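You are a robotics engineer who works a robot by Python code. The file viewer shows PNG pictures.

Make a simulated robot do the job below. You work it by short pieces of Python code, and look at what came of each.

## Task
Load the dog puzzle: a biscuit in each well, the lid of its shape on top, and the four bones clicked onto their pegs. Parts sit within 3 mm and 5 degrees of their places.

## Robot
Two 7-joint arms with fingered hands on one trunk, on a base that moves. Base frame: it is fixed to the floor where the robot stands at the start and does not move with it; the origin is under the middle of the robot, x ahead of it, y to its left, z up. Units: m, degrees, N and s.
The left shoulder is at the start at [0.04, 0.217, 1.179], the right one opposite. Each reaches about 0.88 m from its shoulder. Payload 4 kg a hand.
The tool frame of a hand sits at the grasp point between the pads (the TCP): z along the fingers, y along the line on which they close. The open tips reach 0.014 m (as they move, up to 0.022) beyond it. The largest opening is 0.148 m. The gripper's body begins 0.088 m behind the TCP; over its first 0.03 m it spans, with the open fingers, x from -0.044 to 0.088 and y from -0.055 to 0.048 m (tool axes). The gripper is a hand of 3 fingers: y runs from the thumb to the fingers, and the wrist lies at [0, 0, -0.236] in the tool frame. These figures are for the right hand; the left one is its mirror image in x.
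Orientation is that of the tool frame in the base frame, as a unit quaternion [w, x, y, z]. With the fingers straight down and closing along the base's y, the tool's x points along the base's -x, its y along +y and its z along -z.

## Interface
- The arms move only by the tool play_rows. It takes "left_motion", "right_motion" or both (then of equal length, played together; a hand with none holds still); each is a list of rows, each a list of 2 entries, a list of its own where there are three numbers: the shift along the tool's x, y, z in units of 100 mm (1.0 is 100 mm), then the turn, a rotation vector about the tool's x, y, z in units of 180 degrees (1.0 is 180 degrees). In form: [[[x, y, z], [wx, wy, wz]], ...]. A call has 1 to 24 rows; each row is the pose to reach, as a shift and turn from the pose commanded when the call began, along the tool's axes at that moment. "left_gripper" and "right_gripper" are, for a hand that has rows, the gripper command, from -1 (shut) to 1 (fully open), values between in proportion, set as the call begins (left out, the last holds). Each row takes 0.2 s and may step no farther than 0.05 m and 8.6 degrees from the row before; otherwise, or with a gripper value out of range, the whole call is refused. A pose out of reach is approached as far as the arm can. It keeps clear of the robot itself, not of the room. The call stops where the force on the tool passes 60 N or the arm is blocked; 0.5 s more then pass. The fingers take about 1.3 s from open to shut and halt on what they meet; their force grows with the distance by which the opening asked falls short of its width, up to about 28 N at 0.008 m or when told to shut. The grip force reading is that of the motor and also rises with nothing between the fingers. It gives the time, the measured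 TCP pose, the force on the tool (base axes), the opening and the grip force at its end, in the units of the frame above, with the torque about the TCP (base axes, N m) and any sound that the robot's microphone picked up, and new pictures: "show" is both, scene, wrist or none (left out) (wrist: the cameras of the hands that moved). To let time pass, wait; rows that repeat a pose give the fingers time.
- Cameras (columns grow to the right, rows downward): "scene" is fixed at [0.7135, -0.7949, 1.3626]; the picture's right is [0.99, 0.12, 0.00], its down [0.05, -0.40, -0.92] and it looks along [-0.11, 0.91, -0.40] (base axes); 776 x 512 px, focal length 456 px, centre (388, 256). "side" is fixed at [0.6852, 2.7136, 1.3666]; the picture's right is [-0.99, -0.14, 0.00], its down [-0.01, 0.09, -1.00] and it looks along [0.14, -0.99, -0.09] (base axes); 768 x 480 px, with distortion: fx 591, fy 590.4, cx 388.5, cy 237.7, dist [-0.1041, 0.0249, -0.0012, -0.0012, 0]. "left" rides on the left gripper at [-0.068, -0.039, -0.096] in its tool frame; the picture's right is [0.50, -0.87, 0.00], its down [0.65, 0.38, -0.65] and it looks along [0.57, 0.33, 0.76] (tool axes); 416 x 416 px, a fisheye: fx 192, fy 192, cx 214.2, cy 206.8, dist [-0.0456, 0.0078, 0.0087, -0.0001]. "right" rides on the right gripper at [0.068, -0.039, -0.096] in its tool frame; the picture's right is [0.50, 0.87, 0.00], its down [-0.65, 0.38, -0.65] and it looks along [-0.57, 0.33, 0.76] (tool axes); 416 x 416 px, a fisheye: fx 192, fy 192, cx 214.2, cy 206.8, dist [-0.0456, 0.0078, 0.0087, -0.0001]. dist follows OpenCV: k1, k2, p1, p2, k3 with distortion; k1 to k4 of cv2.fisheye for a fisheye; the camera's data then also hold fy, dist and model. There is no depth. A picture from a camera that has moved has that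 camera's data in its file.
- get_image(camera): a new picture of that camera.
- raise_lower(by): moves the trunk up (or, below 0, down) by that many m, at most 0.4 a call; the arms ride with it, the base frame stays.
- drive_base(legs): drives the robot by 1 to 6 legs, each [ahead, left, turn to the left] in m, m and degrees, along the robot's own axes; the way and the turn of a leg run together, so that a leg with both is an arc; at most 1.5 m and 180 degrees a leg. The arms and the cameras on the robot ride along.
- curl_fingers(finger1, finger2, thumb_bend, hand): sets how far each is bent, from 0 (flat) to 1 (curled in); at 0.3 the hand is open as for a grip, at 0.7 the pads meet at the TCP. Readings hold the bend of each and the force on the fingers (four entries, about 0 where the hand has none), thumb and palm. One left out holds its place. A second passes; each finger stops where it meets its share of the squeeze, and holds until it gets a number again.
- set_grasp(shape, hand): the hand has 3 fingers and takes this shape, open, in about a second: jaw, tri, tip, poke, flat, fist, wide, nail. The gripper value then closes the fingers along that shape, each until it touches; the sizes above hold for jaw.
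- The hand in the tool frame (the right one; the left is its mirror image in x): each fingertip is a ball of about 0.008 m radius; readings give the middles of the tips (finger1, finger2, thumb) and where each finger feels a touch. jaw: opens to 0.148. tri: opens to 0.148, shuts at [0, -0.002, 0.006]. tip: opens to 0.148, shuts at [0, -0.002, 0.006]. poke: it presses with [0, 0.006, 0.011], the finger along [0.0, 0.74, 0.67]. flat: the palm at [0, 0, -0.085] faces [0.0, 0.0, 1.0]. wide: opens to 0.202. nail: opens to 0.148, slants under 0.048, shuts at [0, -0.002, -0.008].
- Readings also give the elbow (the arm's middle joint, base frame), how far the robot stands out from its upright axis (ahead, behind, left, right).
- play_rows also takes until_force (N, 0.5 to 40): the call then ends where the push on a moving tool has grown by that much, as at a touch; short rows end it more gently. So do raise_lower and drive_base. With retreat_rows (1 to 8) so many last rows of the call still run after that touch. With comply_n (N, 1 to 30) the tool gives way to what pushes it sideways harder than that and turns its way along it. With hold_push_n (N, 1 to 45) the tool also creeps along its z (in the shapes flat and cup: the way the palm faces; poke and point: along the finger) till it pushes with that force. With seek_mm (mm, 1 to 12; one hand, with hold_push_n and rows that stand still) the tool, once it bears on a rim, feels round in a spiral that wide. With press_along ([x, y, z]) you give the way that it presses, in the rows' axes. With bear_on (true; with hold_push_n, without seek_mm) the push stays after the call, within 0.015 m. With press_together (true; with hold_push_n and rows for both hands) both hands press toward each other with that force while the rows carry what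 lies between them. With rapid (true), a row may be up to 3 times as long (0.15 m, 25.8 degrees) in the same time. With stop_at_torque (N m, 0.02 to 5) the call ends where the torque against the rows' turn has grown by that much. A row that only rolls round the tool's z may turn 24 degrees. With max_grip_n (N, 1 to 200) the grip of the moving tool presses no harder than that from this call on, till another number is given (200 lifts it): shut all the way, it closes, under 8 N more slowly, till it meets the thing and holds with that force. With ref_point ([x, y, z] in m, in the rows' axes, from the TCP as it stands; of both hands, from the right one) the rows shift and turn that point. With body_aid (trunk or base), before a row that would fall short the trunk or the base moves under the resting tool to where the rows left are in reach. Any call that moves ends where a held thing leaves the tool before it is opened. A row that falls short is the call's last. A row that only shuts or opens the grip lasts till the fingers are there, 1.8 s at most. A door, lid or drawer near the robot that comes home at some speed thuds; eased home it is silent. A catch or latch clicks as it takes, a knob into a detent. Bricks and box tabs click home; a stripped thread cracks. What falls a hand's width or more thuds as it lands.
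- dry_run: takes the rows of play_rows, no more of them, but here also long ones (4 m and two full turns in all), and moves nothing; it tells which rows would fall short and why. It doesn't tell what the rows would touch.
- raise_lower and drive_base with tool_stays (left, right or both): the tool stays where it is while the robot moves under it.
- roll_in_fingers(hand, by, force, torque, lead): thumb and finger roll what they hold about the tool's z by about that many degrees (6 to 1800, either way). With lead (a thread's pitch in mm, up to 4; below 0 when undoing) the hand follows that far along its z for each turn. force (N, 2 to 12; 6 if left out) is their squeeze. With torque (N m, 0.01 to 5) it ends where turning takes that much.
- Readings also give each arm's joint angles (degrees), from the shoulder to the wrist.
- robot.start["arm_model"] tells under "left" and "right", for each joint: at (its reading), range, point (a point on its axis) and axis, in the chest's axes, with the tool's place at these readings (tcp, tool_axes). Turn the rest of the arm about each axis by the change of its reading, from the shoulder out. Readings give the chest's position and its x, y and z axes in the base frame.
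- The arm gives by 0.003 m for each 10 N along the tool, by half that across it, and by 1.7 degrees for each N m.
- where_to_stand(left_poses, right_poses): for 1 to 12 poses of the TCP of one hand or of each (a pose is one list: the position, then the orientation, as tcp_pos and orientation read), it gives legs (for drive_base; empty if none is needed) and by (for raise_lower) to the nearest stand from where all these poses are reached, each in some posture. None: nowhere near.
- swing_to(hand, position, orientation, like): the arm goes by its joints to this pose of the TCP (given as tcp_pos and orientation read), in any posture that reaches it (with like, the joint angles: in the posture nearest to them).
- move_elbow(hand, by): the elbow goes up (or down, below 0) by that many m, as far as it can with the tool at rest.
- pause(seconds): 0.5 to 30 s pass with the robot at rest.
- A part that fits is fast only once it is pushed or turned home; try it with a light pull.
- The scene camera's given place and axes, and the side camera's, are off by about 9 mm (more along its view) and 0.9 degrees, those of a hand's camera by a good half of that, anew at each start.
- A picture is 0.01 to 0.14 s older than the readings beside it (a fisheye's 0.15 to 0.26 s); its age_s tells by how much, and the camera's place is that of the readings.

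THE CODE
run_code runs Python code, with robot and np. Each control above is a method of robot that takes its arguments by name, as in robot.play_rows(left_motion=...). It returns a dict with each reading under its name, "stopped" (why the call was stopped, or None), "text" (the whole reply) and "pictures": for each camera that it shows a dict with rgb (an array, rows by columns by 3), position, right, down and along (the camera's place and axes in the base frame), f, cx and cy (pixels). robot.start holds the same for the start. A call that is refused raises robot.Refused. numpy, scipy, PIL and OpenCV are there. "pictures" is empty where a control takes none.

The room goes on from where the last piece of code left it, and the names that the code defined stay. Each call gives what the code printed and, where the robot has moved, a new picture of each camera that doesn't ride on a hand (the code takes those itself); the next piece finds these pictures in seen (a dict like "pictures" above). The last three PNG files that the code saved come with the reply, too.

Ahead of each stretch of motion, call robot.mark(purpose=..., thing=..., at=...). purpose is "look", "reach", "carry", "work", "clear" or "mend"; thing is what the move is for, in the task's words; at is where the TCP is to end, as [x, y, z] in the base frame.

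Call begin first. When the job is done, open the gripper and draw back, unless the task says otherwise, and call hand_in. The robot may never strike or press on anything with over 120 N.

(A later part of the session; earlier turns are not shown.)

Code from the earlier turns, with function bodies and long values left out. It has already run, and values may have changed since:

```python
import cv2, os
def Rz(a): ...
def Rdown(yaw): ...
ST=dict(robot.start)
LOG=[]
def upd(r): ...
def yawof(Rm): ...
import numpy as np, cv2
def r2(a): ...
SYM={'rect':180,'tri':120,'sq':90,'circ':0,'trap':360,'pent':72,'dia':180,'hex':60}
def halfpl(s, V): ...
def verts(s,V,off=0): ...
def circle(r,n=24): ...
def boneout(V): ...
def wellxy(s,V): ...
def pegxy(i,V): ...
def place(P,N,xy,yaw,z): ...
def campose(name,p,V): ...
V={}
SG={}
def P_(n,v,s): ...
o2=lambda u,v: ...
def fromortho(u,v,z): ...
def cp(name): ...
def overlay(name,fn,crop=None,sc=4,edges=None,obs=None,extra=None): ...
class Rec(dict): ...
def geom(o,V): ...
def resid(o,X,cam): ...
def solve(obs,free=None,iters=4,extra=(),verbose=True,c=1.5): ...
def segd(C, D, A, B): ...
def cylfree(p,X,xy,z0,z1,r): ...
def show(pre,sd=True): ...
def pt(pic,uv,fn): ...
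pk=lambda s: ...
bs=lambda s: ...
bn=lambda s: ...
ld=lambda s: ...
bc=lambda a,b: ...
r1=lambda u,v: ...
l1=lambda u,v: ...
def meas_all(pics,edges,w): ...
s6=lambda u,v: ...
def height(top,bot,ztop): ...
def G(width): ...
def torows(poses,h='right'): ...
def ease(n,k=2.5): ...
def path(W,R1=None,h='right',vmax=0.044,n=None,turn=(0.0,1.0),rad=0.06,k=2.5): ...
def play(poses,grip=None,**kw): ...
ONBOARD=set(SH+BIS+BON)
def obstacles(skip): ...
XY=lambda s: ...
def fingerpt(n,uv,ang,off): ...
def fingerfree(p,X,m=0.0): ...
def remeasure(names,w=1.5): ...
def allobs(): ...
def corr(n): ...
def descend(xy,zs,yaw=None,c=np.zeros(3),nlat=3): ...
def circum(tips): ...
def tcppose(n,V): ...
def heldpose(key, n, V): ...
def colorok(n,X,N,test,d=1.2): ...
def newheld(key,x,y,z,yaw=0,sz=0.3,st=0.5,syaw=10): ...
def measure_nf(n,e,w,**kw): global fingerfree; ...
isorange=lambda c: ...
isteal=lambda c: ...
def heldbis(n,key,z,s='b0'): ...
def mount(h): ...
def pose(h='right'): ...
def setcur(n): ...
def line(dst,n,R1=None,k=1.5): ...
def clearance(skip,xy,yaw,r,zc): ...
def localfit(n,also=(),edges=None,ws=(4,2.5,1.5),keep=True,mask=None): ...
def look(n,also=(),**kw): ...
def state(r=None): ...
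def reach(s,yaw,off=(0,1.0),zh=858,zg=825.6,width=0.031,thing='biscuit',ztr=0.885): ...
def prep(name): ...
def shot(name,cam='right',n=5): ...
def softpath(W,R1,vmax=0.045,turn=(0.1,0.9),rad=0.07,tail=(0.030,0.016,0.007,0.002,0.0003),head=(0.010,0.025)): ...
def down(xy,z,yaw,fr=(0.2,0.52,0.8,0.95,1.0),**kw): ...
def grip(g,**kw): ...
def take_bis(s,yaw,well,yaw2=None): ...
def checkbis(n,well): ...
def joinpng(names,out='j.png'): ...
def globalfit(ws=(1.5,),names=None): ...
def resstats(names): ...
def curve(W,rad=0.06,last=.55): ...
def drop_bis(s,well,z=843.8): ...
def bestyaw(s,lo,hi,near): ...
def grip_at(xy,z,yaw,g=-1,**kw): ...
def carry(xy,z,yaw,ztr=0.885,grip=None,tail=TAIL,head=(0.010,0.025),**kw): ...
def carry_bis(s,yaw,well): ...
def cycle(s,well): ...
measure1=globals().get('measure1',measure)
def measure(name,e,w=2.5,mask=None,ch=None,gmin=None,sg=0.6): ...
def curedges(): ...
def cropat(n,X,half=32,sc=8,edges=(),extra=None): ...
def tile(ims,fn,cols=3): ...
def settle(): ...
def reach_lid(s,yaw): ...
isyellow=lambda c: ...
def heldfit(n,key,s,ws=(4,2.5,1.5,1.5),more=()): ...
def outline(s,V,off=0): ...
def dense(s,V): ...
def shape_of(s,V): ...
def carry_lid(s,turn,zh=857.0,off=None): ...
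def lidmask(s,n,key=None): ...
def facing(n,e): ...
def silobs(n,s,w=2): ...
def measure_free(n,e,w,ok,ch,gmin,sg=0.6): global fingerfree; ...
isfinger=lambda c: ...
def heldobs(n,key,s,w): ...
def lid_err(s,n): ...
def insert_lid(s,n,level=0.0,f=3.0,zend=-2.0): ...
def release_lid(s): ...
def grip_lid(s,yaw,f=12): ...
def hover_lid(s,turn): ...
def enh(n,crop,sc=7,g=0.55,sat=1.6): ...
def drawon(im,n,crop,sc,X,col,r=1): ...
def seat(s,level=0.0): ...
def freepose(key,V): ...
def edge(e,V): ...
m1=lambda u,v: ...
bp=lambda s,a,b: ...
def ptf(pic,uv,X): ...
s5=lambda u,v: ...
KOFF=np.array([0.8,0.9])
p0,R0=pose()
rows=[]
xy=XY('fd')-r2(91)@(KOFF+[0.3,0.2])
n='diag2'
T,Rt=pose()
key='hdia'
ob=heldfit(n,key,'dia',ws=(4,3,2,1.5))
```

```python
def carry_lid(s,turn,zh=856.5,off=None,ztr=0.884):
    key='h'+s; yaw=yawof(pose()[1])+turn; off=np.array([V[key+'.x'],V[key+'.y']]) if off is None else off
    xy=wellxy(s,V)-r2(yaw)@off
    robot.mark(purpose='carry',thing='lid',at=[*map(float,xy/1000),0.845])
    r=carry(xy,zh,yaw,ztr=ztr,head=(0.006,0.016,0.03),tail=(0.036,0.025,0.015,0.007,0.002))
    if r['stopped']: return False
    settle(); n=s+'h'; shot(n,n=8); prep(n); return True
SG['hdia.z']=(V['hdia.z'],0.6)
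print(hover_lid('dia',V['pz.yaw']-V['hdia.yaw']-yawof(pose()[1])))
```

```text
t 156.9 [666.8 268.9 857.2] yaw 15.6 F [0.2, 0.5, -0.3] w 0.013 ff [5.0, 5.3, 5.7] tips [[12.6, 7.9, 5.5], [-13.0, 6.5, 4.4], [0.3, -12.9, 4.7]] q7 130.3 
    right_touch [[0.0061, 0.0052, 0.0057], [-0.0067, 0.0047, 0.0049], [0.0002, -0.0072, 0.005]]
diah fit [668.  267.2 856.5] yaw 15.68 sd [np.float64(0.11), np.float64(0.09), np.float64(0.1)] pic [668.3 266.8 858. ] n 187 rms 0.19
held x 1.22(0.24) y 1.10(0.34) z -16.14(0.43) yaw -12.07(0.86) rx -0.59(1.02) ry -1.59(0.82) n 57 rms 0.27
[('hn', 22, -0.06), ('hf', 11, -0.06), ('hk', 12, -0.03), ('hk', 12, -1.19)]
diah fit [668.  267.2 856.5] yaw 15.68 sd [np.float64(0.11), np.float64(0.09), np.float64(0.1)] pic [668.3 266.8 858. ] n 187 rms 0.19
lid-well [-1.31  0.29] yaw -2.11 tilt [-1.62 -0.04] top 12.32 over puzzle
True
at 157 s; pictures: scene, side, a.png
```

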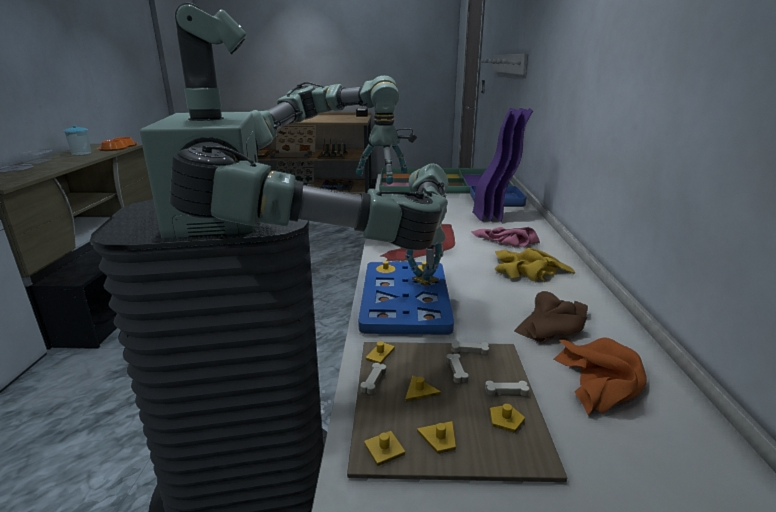

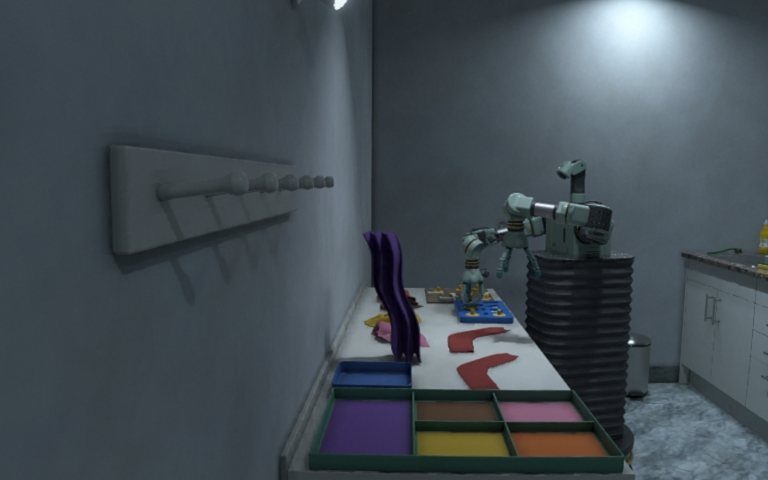

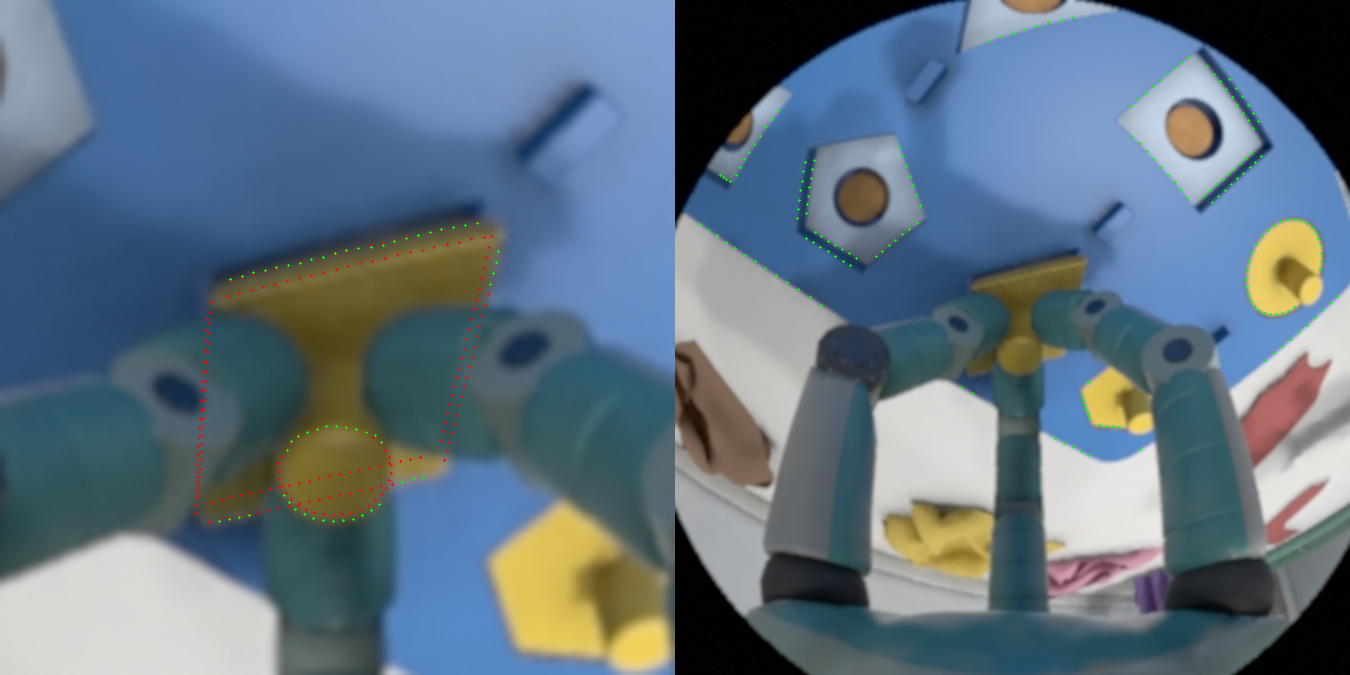

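```python
def inspect(s,n,crop=(170,125,270,225),sc=7.5):
    im=enh(n,crop,sc); im2=im.copy(); key='h'+s
    for k,col in(('hn',(255,0,0)),('hf',(255,0,255))):
        p,X,N,face,mm=facing(n,(k,(key,s,n))); drawon(im2,n,crop,sc,X[face<0] if k=='hn' else X[face>=0],col)
    drawon(im2,n,crop,sc,edge(('hk',(key,s,n)),V)[0],(255,0,0)); drawon(im2,n,crop,sc,edge(('wtop',s),V)[0],(0,255,0)); tile([im,im2],'a.png',2)
inspect('dia','diah')
sv={k:V[k] for k in V if k.startswith('hdia')}
for CHY in([.25,.22,-1],[1,0,-1],[.6,.1,-.8]):
    ob=heldfit('diah','hdia','dia',ws=(1.5,1.5)); lid_err('dia','diah')
```

```text
held x 1.96(0.25) y 1.53(0.38) z -17.08(0.45) yaw -11.77(1.00) rx -0.28(1.17) ry -0.40(1.03) n 55 rms 0.47
lid-well [-0.83  0.9 ] yaw -1.82 tilt [-0.4  -0.01] top 11.38 over puzzle
held x 1.07(0.24) y 1.13(0.34) z -16.02(0.43) yaw -11.74(0.86) rx -0.34(1.03) ry -1.39(0.87) n 56 rms 0.31
lid-well [-1.5   0.29] yaw -1.79 tilt [-1.37 -0.22] top 12.43 over puzzle
held x 1.23(0.24) y 1.09(0.34) z -16.15(0.43) yaw -12.08(0.86) rx -0.56(1.03) ry -1.54(0.85) n 56 rms 0.31
lid-well [-1.32  0.28] yaw -2.12 tilt [-1.57 -0.05] top 12.31 over puzzle
at 157 s; pictures: a.png
```

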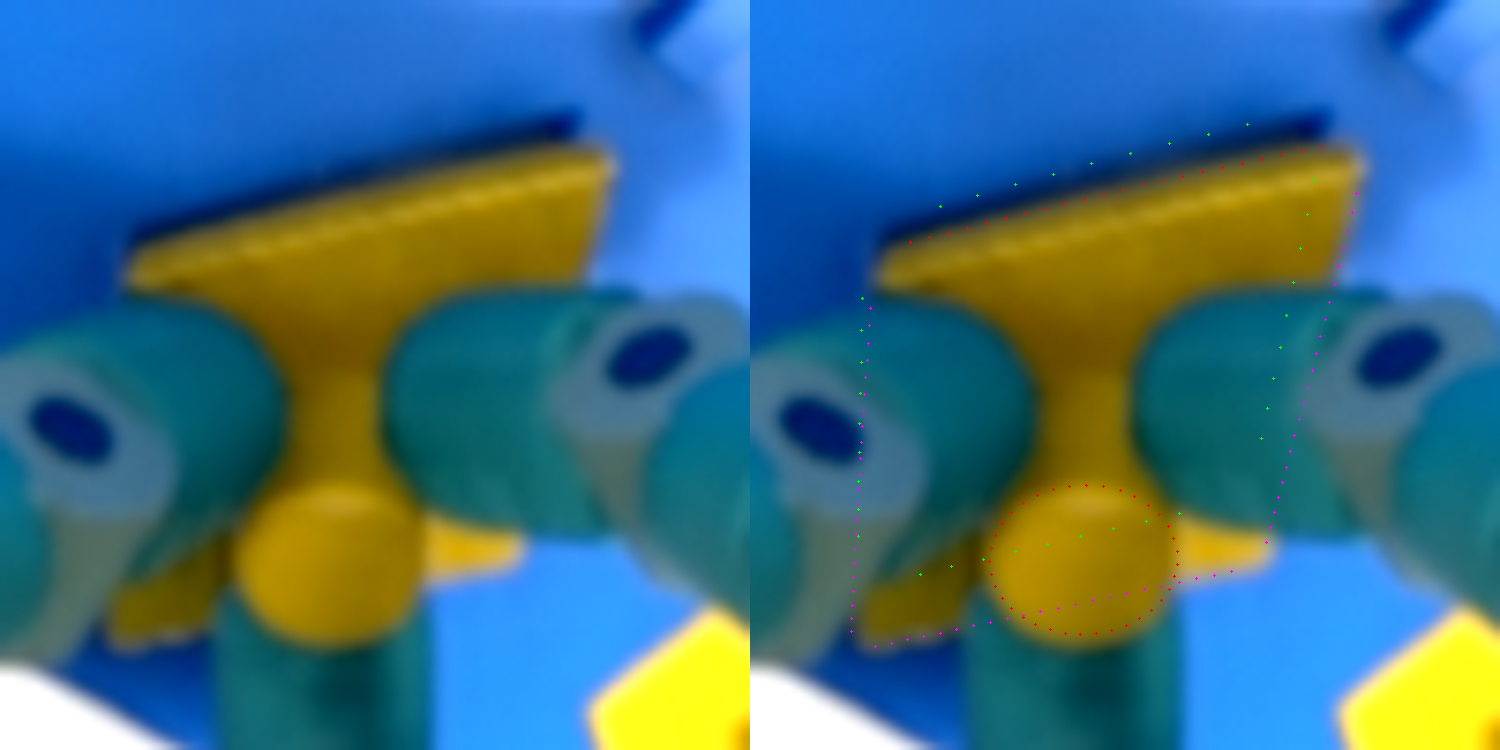

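```python
V['hdia.yaw']=-11.85; V['hdia.y']+=0.2
ok=seat('dia'); print(ok)
if ok:
    release_lid('dia'); print(reach_lid('trap',25)); joinpng(['a.png','b.png','c.png'])
```

```text
lid-well [-1.37  0.48] yaw -1.89 tilt [-1.57 -0.05] top 12.31 over puzzle
t 159.6 [670.5 265.8 848.5] yaw 17.4 F [0.5, 1.1, 2.9] w 0.0138 ff [6.2, 6.6, 5.2] tips [[10.6, 7.8, 5.0], [-13.0, 6.5, 4.4], [0.0, -11.9, 5.5]] q7 128.7 STOP stopped in row 8 (right hand): the force on the tool changed by as much as was asked; the commanded pose now lies on the row's line, as far along as the tool got
    right_touch [[0.0059, 0.0046, 0.0045], [-0.0073, 0.0049, 0.0052], [-0.0003, -0.0065, 0.005]]
diai fit [669.9 266.  847.8] yaw 17.37 sd [np.float64(0.1), np.float64(0.09), np.float64(0.1)] pic [670.1 266.1 848.7] n 173 rms 0.21
lid top over puzzle 3.55
False
at 160 s; pictures: scene, side, a.png
```

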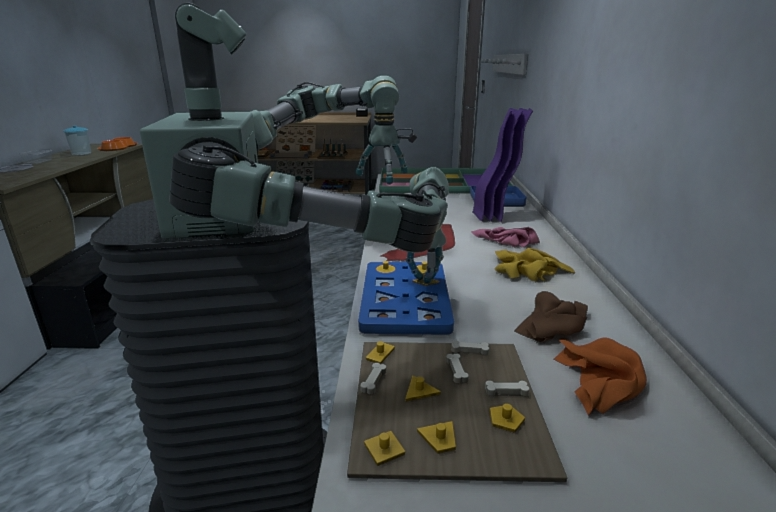

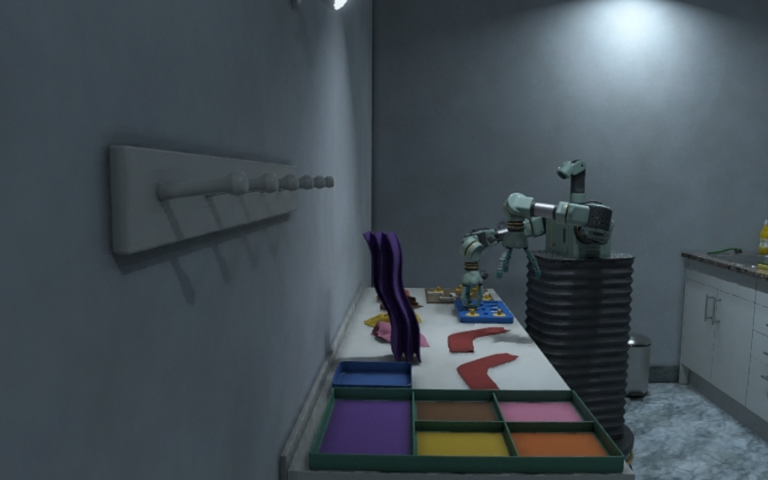

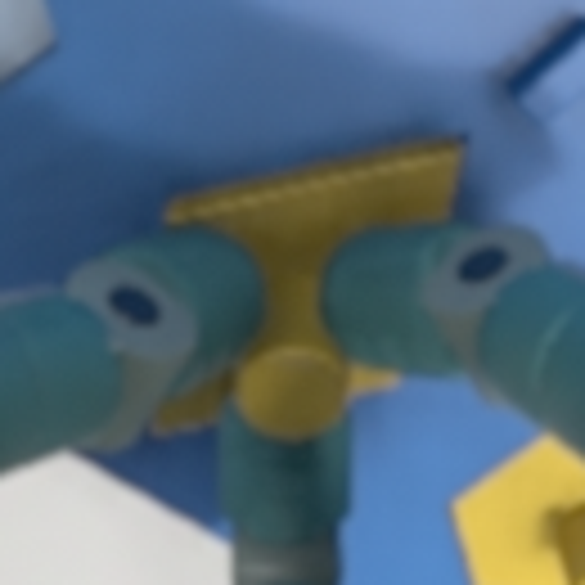

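```python
print(LOG[-1]['right_moment'])
sv={k:V[k] for k in V if k.startswith('hdia')}
SG['hdia.z']=(V['hdia.z']+0.5,1.0)
shot('diai',n=8); prep('diai'); localfit('diai',mask=lidmask('dia','diai'))
ob=heldfit('diai','hdia','dia',ws=(3,2,1.5)); print([(o['e'][0],len(o['r']),round(float(o['r'].mean()),2)) for o in ob]); lid_err('dia','diai'); inspect('dia','diai')
```

```text
[0.02, -0.05, 0.01]
diai fit [669.9 266.  847.8] yaw 17.37 sd [np.float64(0.1), np.float64(0.09), np.float64(0.1)] pic [670.1 266.1 848.7] n 173 rms 0.20
held x 1.24(0.25) y 2.02(0.36) z -15.94(0.55) yaw -11.71(0.85) rx -1.02(1.03) ry 0.72(0.87) n 55 rms 0.17
[('hn', 22, 0.02), ('hf', 9, 0.08), ('hk', 12, -0.24), ('hk', 12, -1.29)]
lid-well [ 0.14 -0.07] yaw -0.08 tilt [0.48 1.12] top 3.75 over puzzle
at 160 s; pictures: a.png
```

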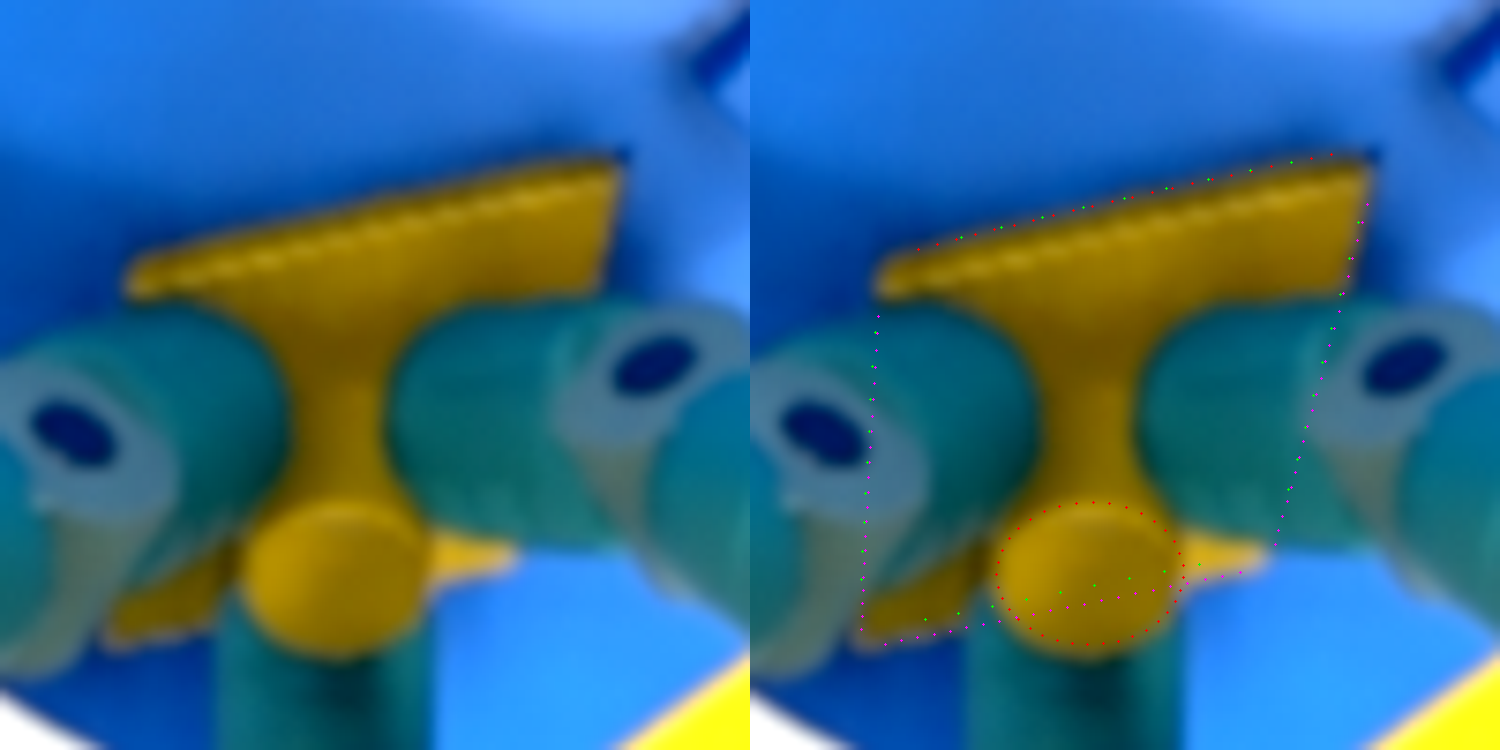

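```python
def nudge(s,d,dyaw=0,up=1.0,depth=6.0,f=3.0):
    p0,R0=pose(); R1=Rz(dyaw)@R0; d=np.array(d)/1000
    rows=[(p0+[*(d*.6),up/1000],R1),(p0+[*d,up/1000],R1)]+[(p0+[*d,-z/1000],R1) for z in np.arange(0.3,depth+.01,1.4)]
    r=play(rows,until_force=f); n=s+'j%d'%len(LOG); shot(n,n=5); prep(n); localfit(n,mask=lidmask(s,n))
    top=heldpose('h'+s,n,V)[0][2]*1000-V['pz.z']; print('lid top over puzzle %.2f'%top); overlay(n,'a.png',(150,115,280,245),4.5,edges=[]); return top,n
robot.mark(purpose='carry',thing='lid',at=[0.6704,0.2669,0.8435])
top,n=nudge('dia',[0.45,0.95])
```

```text
t 161.8 [670.1 266.8 842.6] yaw 17.2 F [-0.9, 0.1, 1.7] w 0.013 ff [5.8, 6.0, 6.0] tips [[12.2, 7.3, 5.4], [-12.5, 8.1, 5.2], [0.2, -12.5, 4.9]] q7 128.7 STOP stopped in row 7 (right hand): the force on the tool changed by as much as was asked; the commanded pose now lies on the row's line, as far along as the tool got
    right_touch [[0.0067, 0.0051, 0.0047], [-0.0068, 0.0055, 0.0051], [-0.0001, -0.007, 0.0061]]
diaj78 fit [669.8 266.6 842.9] yaw 17.32 sd [np.float64(0.09), np.float64(0.09), np.float64(0.1)] pic [670.2 266.7 843.2] n 163 rms 0.23
lid top over puzzle -1.15
at 162 s; pictures: scene, side, a.png
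```

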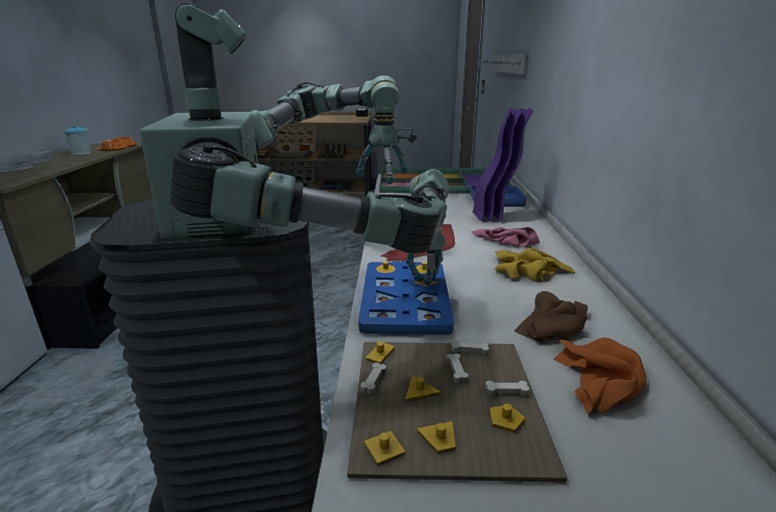

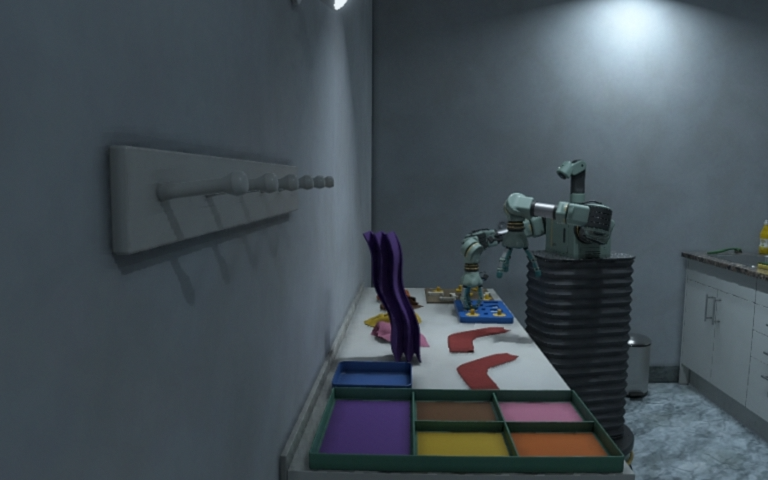

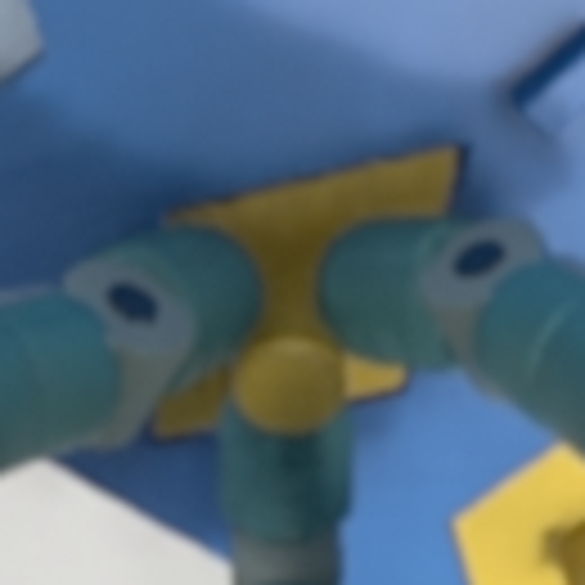

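```python
release_lid('dia'); print(reach_lid('trap',25)); joinpng(['b.png','c.png'])
```

```text
t 163.3 [669.9 267.  842.6] yaw 17.2 F [0.0, -0.1, 0.9] w 0.0292 ff [0.0, 0.0, 1.1] tips [[18.2, 11.3, 6.5], [-18.7, 11.5, 4.5], [0.0, -22.4, 6.2]] q7 128.7 
    right_mean force [0.01, -0.12, 0.97]
    right_touch [None, None, [-0.0002, -0.0238, 0.0146]]
diar fit [669.6 266.9 842.8] yaw 17.35 sd [np.float64(0.09), np.float64(0.09), np.float64(0.1)] pic [670.  266.9 843.1] n 165 rms 0.22
india.x 0.27(0.28)  india.y 0.22(0.19)  india.yaw 0.83(0.46)  india.z 0.02(0.28)
t 167.8 [ 721.4 -253.8  835.4] yaw 25.0 F [-1.3, -0.6, -0.5] w 0.0291 ff [0.2, 0.0, 0.0] tips [[20.1, 10.7, 5.4], [-18.7, 11.5, 4.5], [0.0, -22.4, 6.2]] q7 80.1 
trapd fit [ 721.8 -252.8  835.6] yaw 25.16 sd [np.float64(0.1), np.float64(0.09), np.float64(0.12)] pic [ 721.7 -253.   835.6] n 242 rms 0.29
trap.x 720.24(0.07)  trap.y -252.79(0.06)  trap.yaw -67.41(0.21)
off in hand [-1.39  0.67]
True
at 168 s; pictures: scene, side, j.png
```

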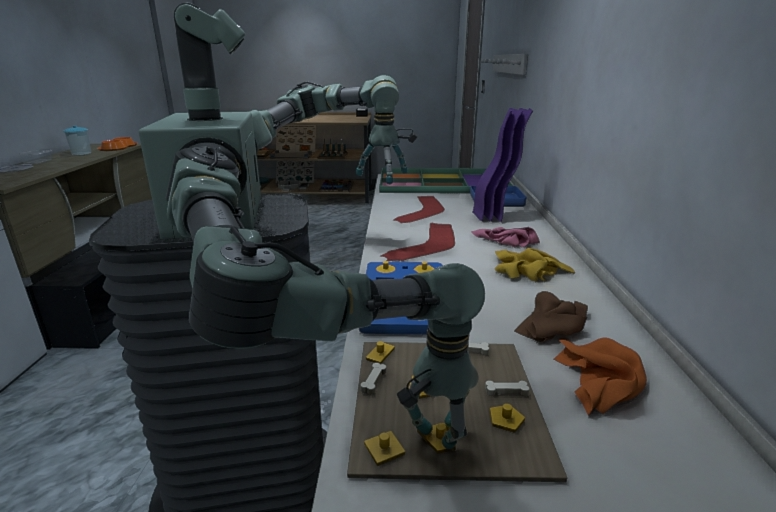

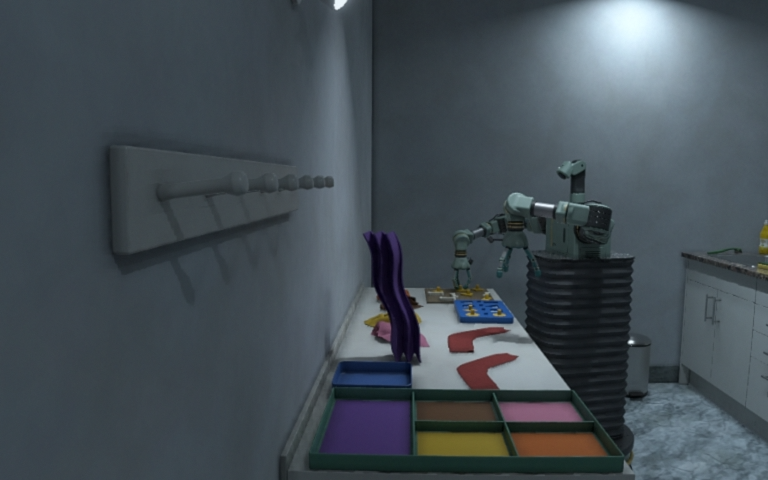

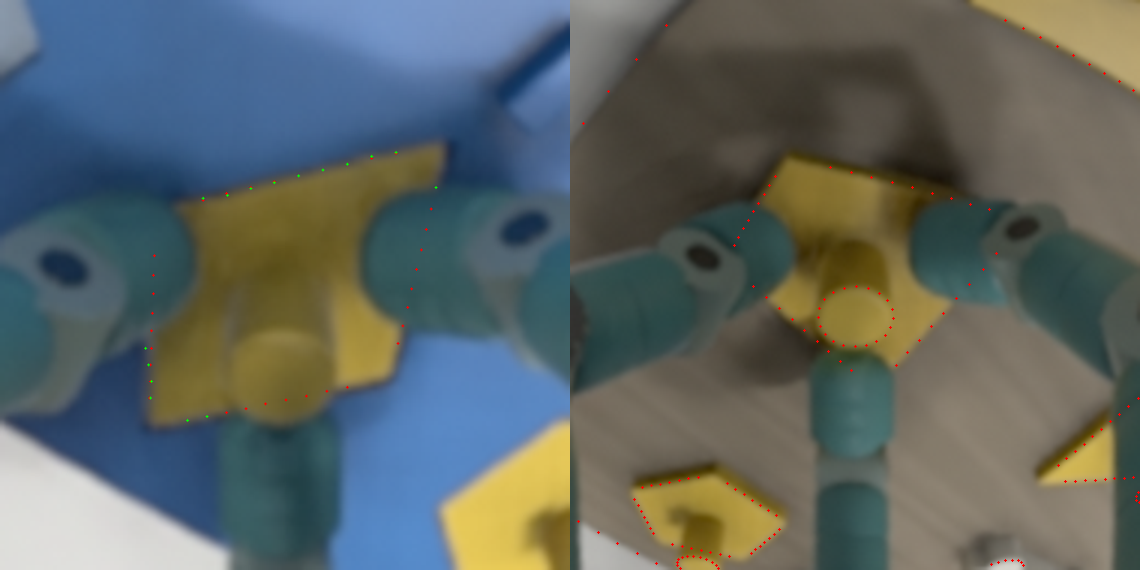

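```python
KOFF=np.array([0.6,0.8]); ZK=835.4
def grip_lid(s,yaw,f=6.5):
    grip_at(XY(s)-r2(yaw)@KOFF,ZK,yaw,max_grip_n=f,more=3); ONBOARD.discard(s)
    n=s+'g'; shot(n,n=3); prep(n); localfit(n,mask=lambda p,X:cylfree(p,X,XY(s),812,838,46))
    T,Rt=pose(); y=yawof(Rt); key='h'+s
    newheld(key,*KOFF,V['bd.z']+V['lid.t']-T[2]*1000+0.6,V[s+'.yaw']-y,sz=0.5,st=1.5,syaw=2); print('expected z %.2f yaw %.2f'%(V[key+'.z'],V[key+'.yaw']))
    return min(ST['right_finger forces'][i] for i in(0,1,4))>2
def turnfor(s,ref=0):
    t=V['pz.yaw']-V['h'+s+'.yaw']-yawof(pose()[1]); return (t-ref+SYM[s]/2)%SYM[s]-SYM[s]/2+ref
if grip_lid('trap',25) and hover_lid('trap',turnfor('trap')): os.rename('a.png','b.png'); inspect('trap','traph',(160,115,270,235),6)
```

```text
t 169.5 [ 720.4 -253.8  835. ] yaw 25.1 F [0.0, 0.0, -0.3] w 0.0119 ff [4.3, 4.0, 4.2] tips [[11.9, 7.0, 6.1], [-12.9, 7.2, 4.0], [0.4, -12.5, 5.6]] q7 81.0 
    right_mean force [-0.24, -0.02, 0.67]
    right_touch [[0.0072, 0.005, 0.006], [-0.0082, 0.0043, 0.0048], [-0.0004, -0.0052, 0.0061]]
trapg fit [ 720.4 -253.4  836.3] yaw 25.18 sd [np.float64(0.12), np.float64(0.1), np.float64(0.15)] pic [ 720.  -253.6  835.4] n 213 rms 0.27
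expected z -17.43 yaw -92.59
t 174.0 [686.7 104.6 856. ] yaw 98.0 F [0.0, 0.1, -0.1] w 0.012 ff [4.0, 4.1, 4.1] tips [[11.9, 7.0, 6.1], [-12.9, 7.2, 4.0], [0.4, -12.5, 5.6]] q7 51.7 
    right_touch [[0.0066, 0.0053, 0.0062], [-0.0084, 0.0041, 0.0054], [0.0003, -0.0055, 0.0064]]
traph fit [688.2 104.5 856.2] yaw 97.97 sd [np.float64(0.14), np.float64(0.19), np.float64(0.15)] pic [686.7 104.9 856.7] n 138 rms 0.18
held x 0.65(0.20) y 2.73(0.14) z -17.18(0.35) yaw -95.49(0.59) rx 0.20(0.56) ry 0.47(0.67) n 58 rms 0.25
[('hn', 29, -0.04), ('hf', 6, -0.04), ('hk', 12, -0.0), ('hk', 11, -0.56)]
traph fit [688.2 104.5 856.2] yaw 97.97 sd [np.float64(0.14), np.float64(0.19), np.float64(0.15)] pic [686.7 104.9 856.7] n 140 rms 0.18
lid-well [-1.17 -0.76] yaw -3.25 tilt [-0.12  0.45] top 10.95 over puzzle
at 175 s; pictures: scene, side, b.png, a.png
```

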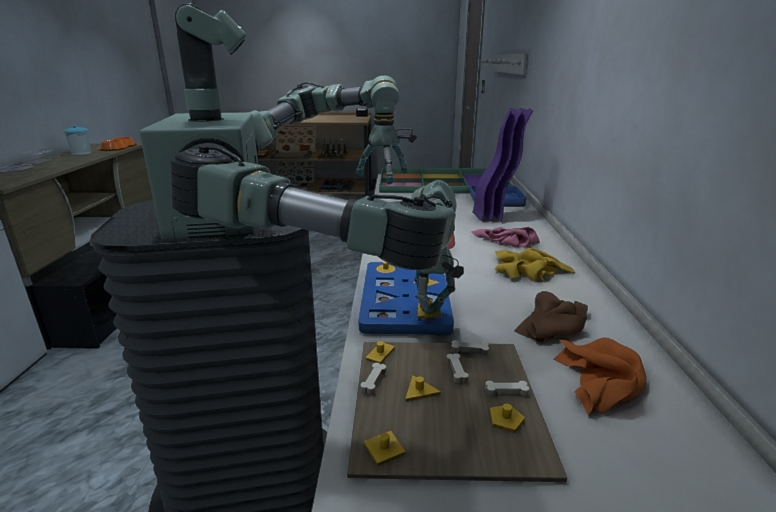

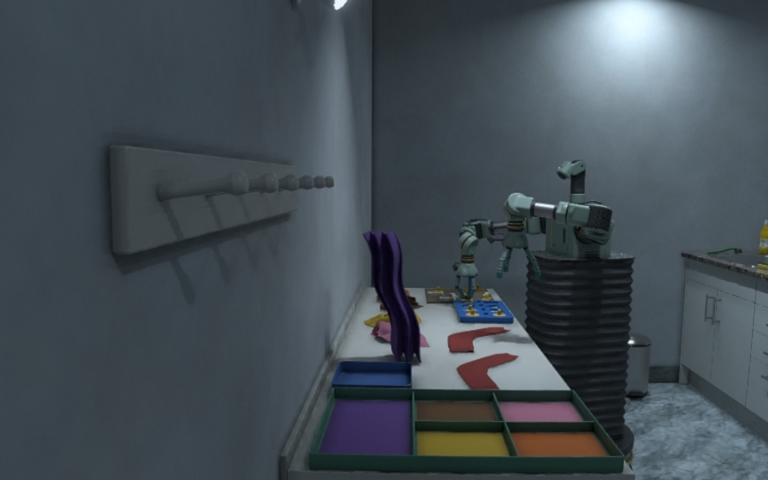

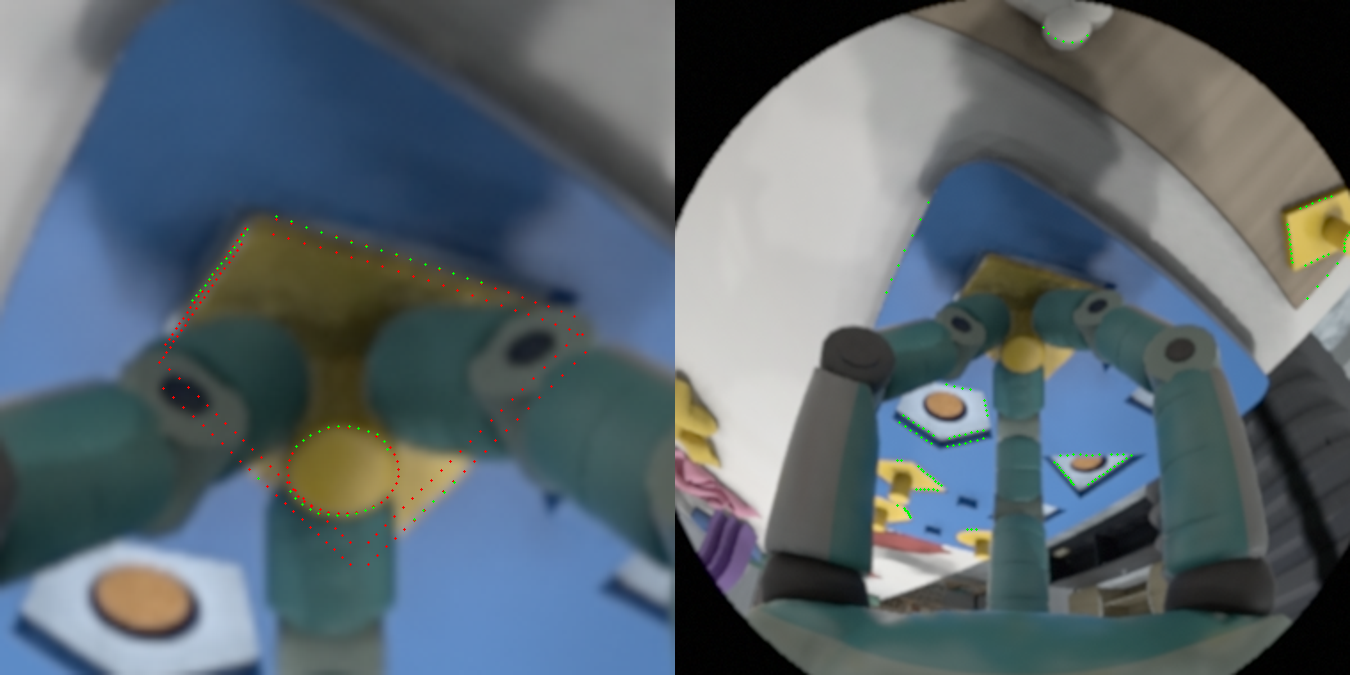

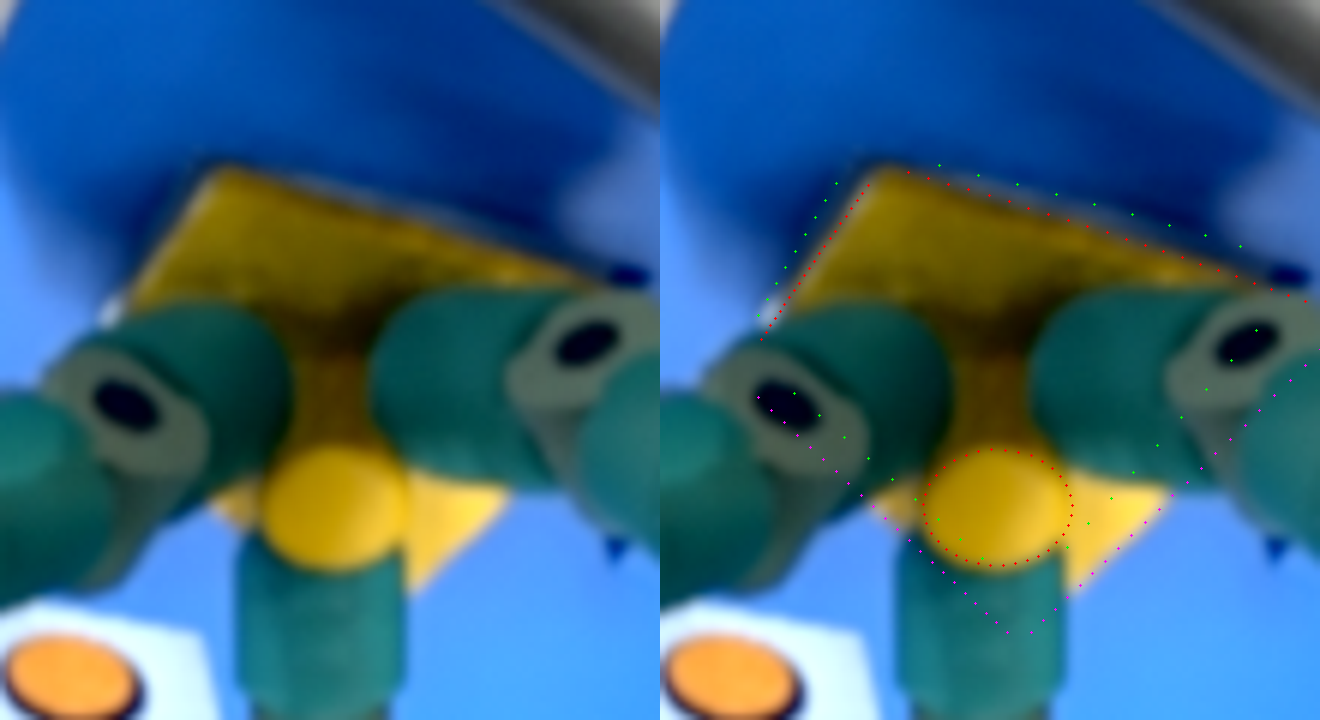

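```python
def finish(s,nxt,yaw):
    ok=seat(s); print(ok)
    if ok:
        release_lid(s)
        if nxt: print(reach_lid(nxt,yaw))
        joinpng([n for n in['a.png','b.png','c.png'] if os.path.exists(n)])
    else:
        n=s+'i'; SG['h'+s+'.z']=(V['h'+s+'.z']+0.5,1.0); print(LOG[-1]['right_moment']); heldfit(n,'h'+s,s,ws=(3,2,1.5)); lid_err(s,n); inspect(s,n,(160,115,270,235),6)
finish('trap','sq',100)
```

```text
lid-well [-1.17 -0.76] yaw -3.25 tilt [-0.12  0.45] top 10.95 over puzzle
t 176.5 [688.5 104.6 845.6] yaw 101.0 F [-0.3, -0.5, 0.9] w 0.0119 ff [3.9, 4.1, 3.6] tips [[13.0, 6.9, 6.4], [-13.1, 8.6, 5.7], [0.4, -12.5, 5.6]] q7 48.8 
    right_touch [[0.0065, 0.0055, 0.0058], [-0.0081, 0.005, 0.0055], [-0.0005, -0.0061, 0.0059]]
trapi fit [689.5 105.4 846.2] yaw 101.09 sd [np.float64(0.13), np.float64(0.17), np.float64(0.14)] pic [689.9 105.1 846.5] n 131 rms 0.19
lid top over puzzle 0.95
True
t 177.7 [688.8 104.9 843. ] yaw 101.0 F [0.1, 0.0, -0.9] w 0.0288 ff [0.0, 0.1, 0.0] tips [[18.1, 12.7, 5.9], [-18.4, 10.5, 5.7], [0.0, -21.7, 6.4]] q7 48.8 
    right_mean force [0.01, -0.03, 0.98]
trapr fit [689.3 105.2 843.5] yaw 101.08 sd [np.float64(0.13), np.float64(0.17), np.float64(0.14)] pic [689.8 105.5 843.6] n 145 rms 0.16
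intrap.x 0.04(0.22)  intrap.y 0.42(0.24)  intrap.yaw 1.46(0.98)  intrap.z -0.02(0.27)
t 181.8 [ 637.3 -284.4  837.6] yaw 100.2 F [-0.1, -0.2, 0.2] w 0.0288 ff [0.0, 0.1, 0.0] tips [[18.1, 12.7, 5.9], [-18.4, 10.5, 5.7], [0.0, -21.7, 6.4]] q7 9.9 
sqd fit [ 637.8 -284.4  837.5] yaw 100.29 sd [np.float64(0.23), np.float64(0.19), np.float64(0.26)] pic [ 638.1 -285.3  837.4] n 131 rms 0.23
sq.x 634.97(0.05)  sq.y -283.82(0.05)  sq.yaw 34.41(0.20)
off in hand [1.03 2.66]
True
at 182 s; pictures: scene, side, j.png
```

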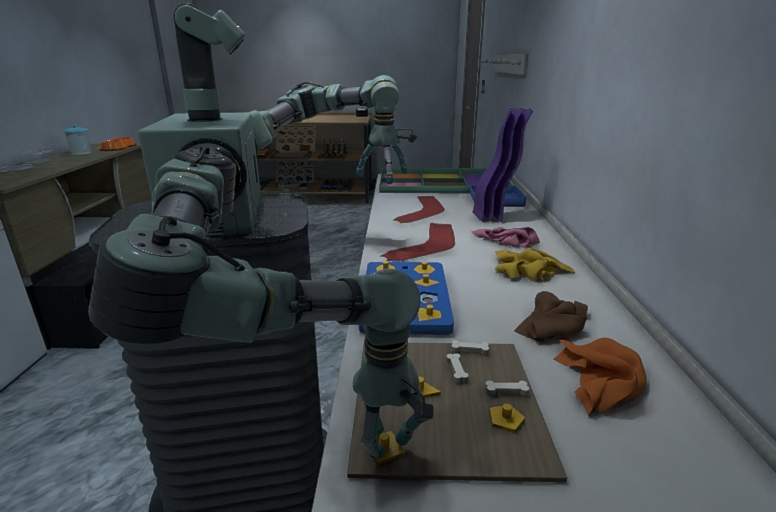

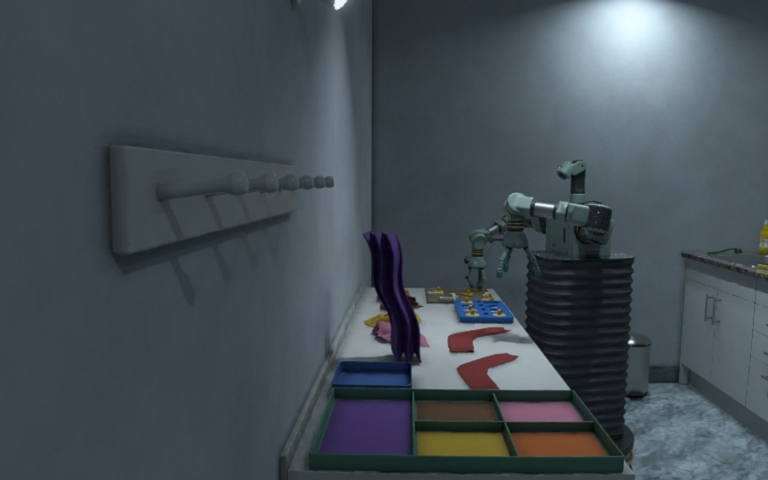

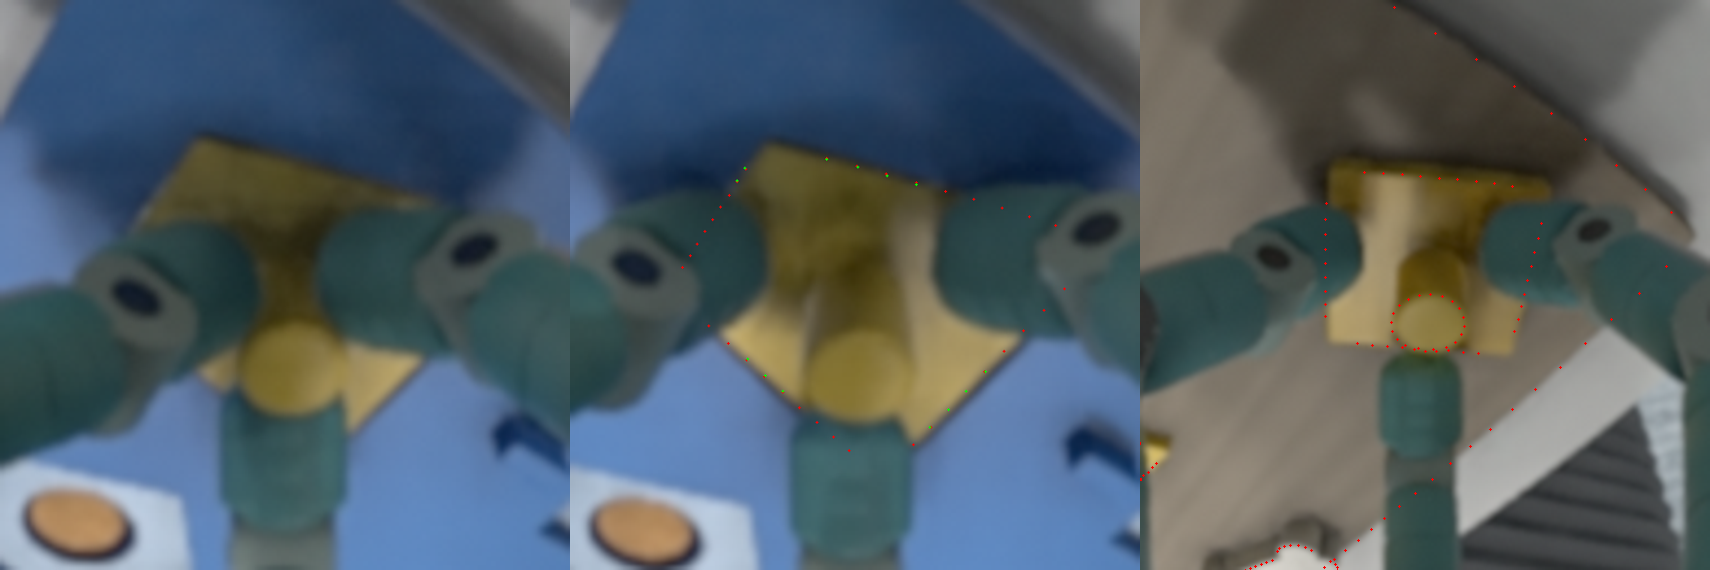

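```python
def hover_lid(s,turn):
    if not carry_lid(s,turn): return False
    n=s+'h'; key='h'+s; localfit(n,mask=lidmask(s,n)); ob=heldfit(n,key,s,ws=(4,3,2,1.5,1.5)); print([(o['e'][0],len(o['r']),round(float(o['r'].mean()),2)) for o in ob]); localfit(n,mask=lidmask(s,n),ws=(1.5,)); lid_err(s,n)
    inspect(s,n,(155,115,275,235),5.5); return True
if grip_lid('sq',100): hover_lid('sq',turnfor('sq'))
```

```text
t 183.6 [ 635.1 -283.9  835.5] yaw 100.2 F [-0.7, 0.7, 0.2] w 0.011 ff [4.8, 4.2, 4.5] tips [[12.1, 7.8, 6.3], [-11.5, 6.7, 6.4], [0.8, -12.4, 6.5]] q7 10.6 
    right_mean force [0.09, -0.15, 0.18]
    right_touch [[0.0084, 0.0035, 0.0053], [-0.0064, 0.0037, 0.0058], [-0.0004, -0.0069, 0.0072]]
sqg fit [ 635.6 -283.6  835.5] yaw 100.20 sd [np.float64(0.35), np.float64(0.4), np.float64(0.31)] pic [ 635.3 -283.1  834.9] n 88 rms 0.21
expected z -16.62 yaw -65.80
t 188.2 [565.2 256.3 851.7] yaw 71.2 F [-0.6, 0.2, 0.1] w 0.0117 ff [3.9, 3.8, 4.4] tips [[12.3, 6.6, 5.4], [-11.5, 6.7, 6.4], [0.8, -12.4, 6.5]] q7 97.2 
    right_touch [[0.0076, 0.0039, 0.0058], [-0.007, 0.004, 0.0062], [0.0003, -0.0079, 0.0065]]
sqh fit [565.5 255.2 852.4] yaw 71.31 sd [np.float64(0.11), np.float64(0.11), np.float64(0.13)] pic [566.3 255.4 853.1] n 135 rms 0.12
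held x 0.26(0.18) y 1.00(0.15) z -16.29(0.32) yaw -65.18(0.38) rx 1.08(0.61) ry -0.71(0.55) n 63 rms 0.24
[('hn', 22, -0.01), ('hf', 17, -0.09), ('hk', 12, -0.69), ('hk', 12, -0.21)]
sqh fit [565.5 255.2 852.4] yaw 71.31 sd [np.float64(0.11), np.float64(0.11), np.float64(0.13)] pic [566.3 255.4 853.1] n 135 rms 0.12
lid-well [ 1.59 -1.8 ] yaw 0.40 tilt [ 0.52 -0.87] top 8.05 over puzzle
at 189 s; pictures: scene, side, a.png
```

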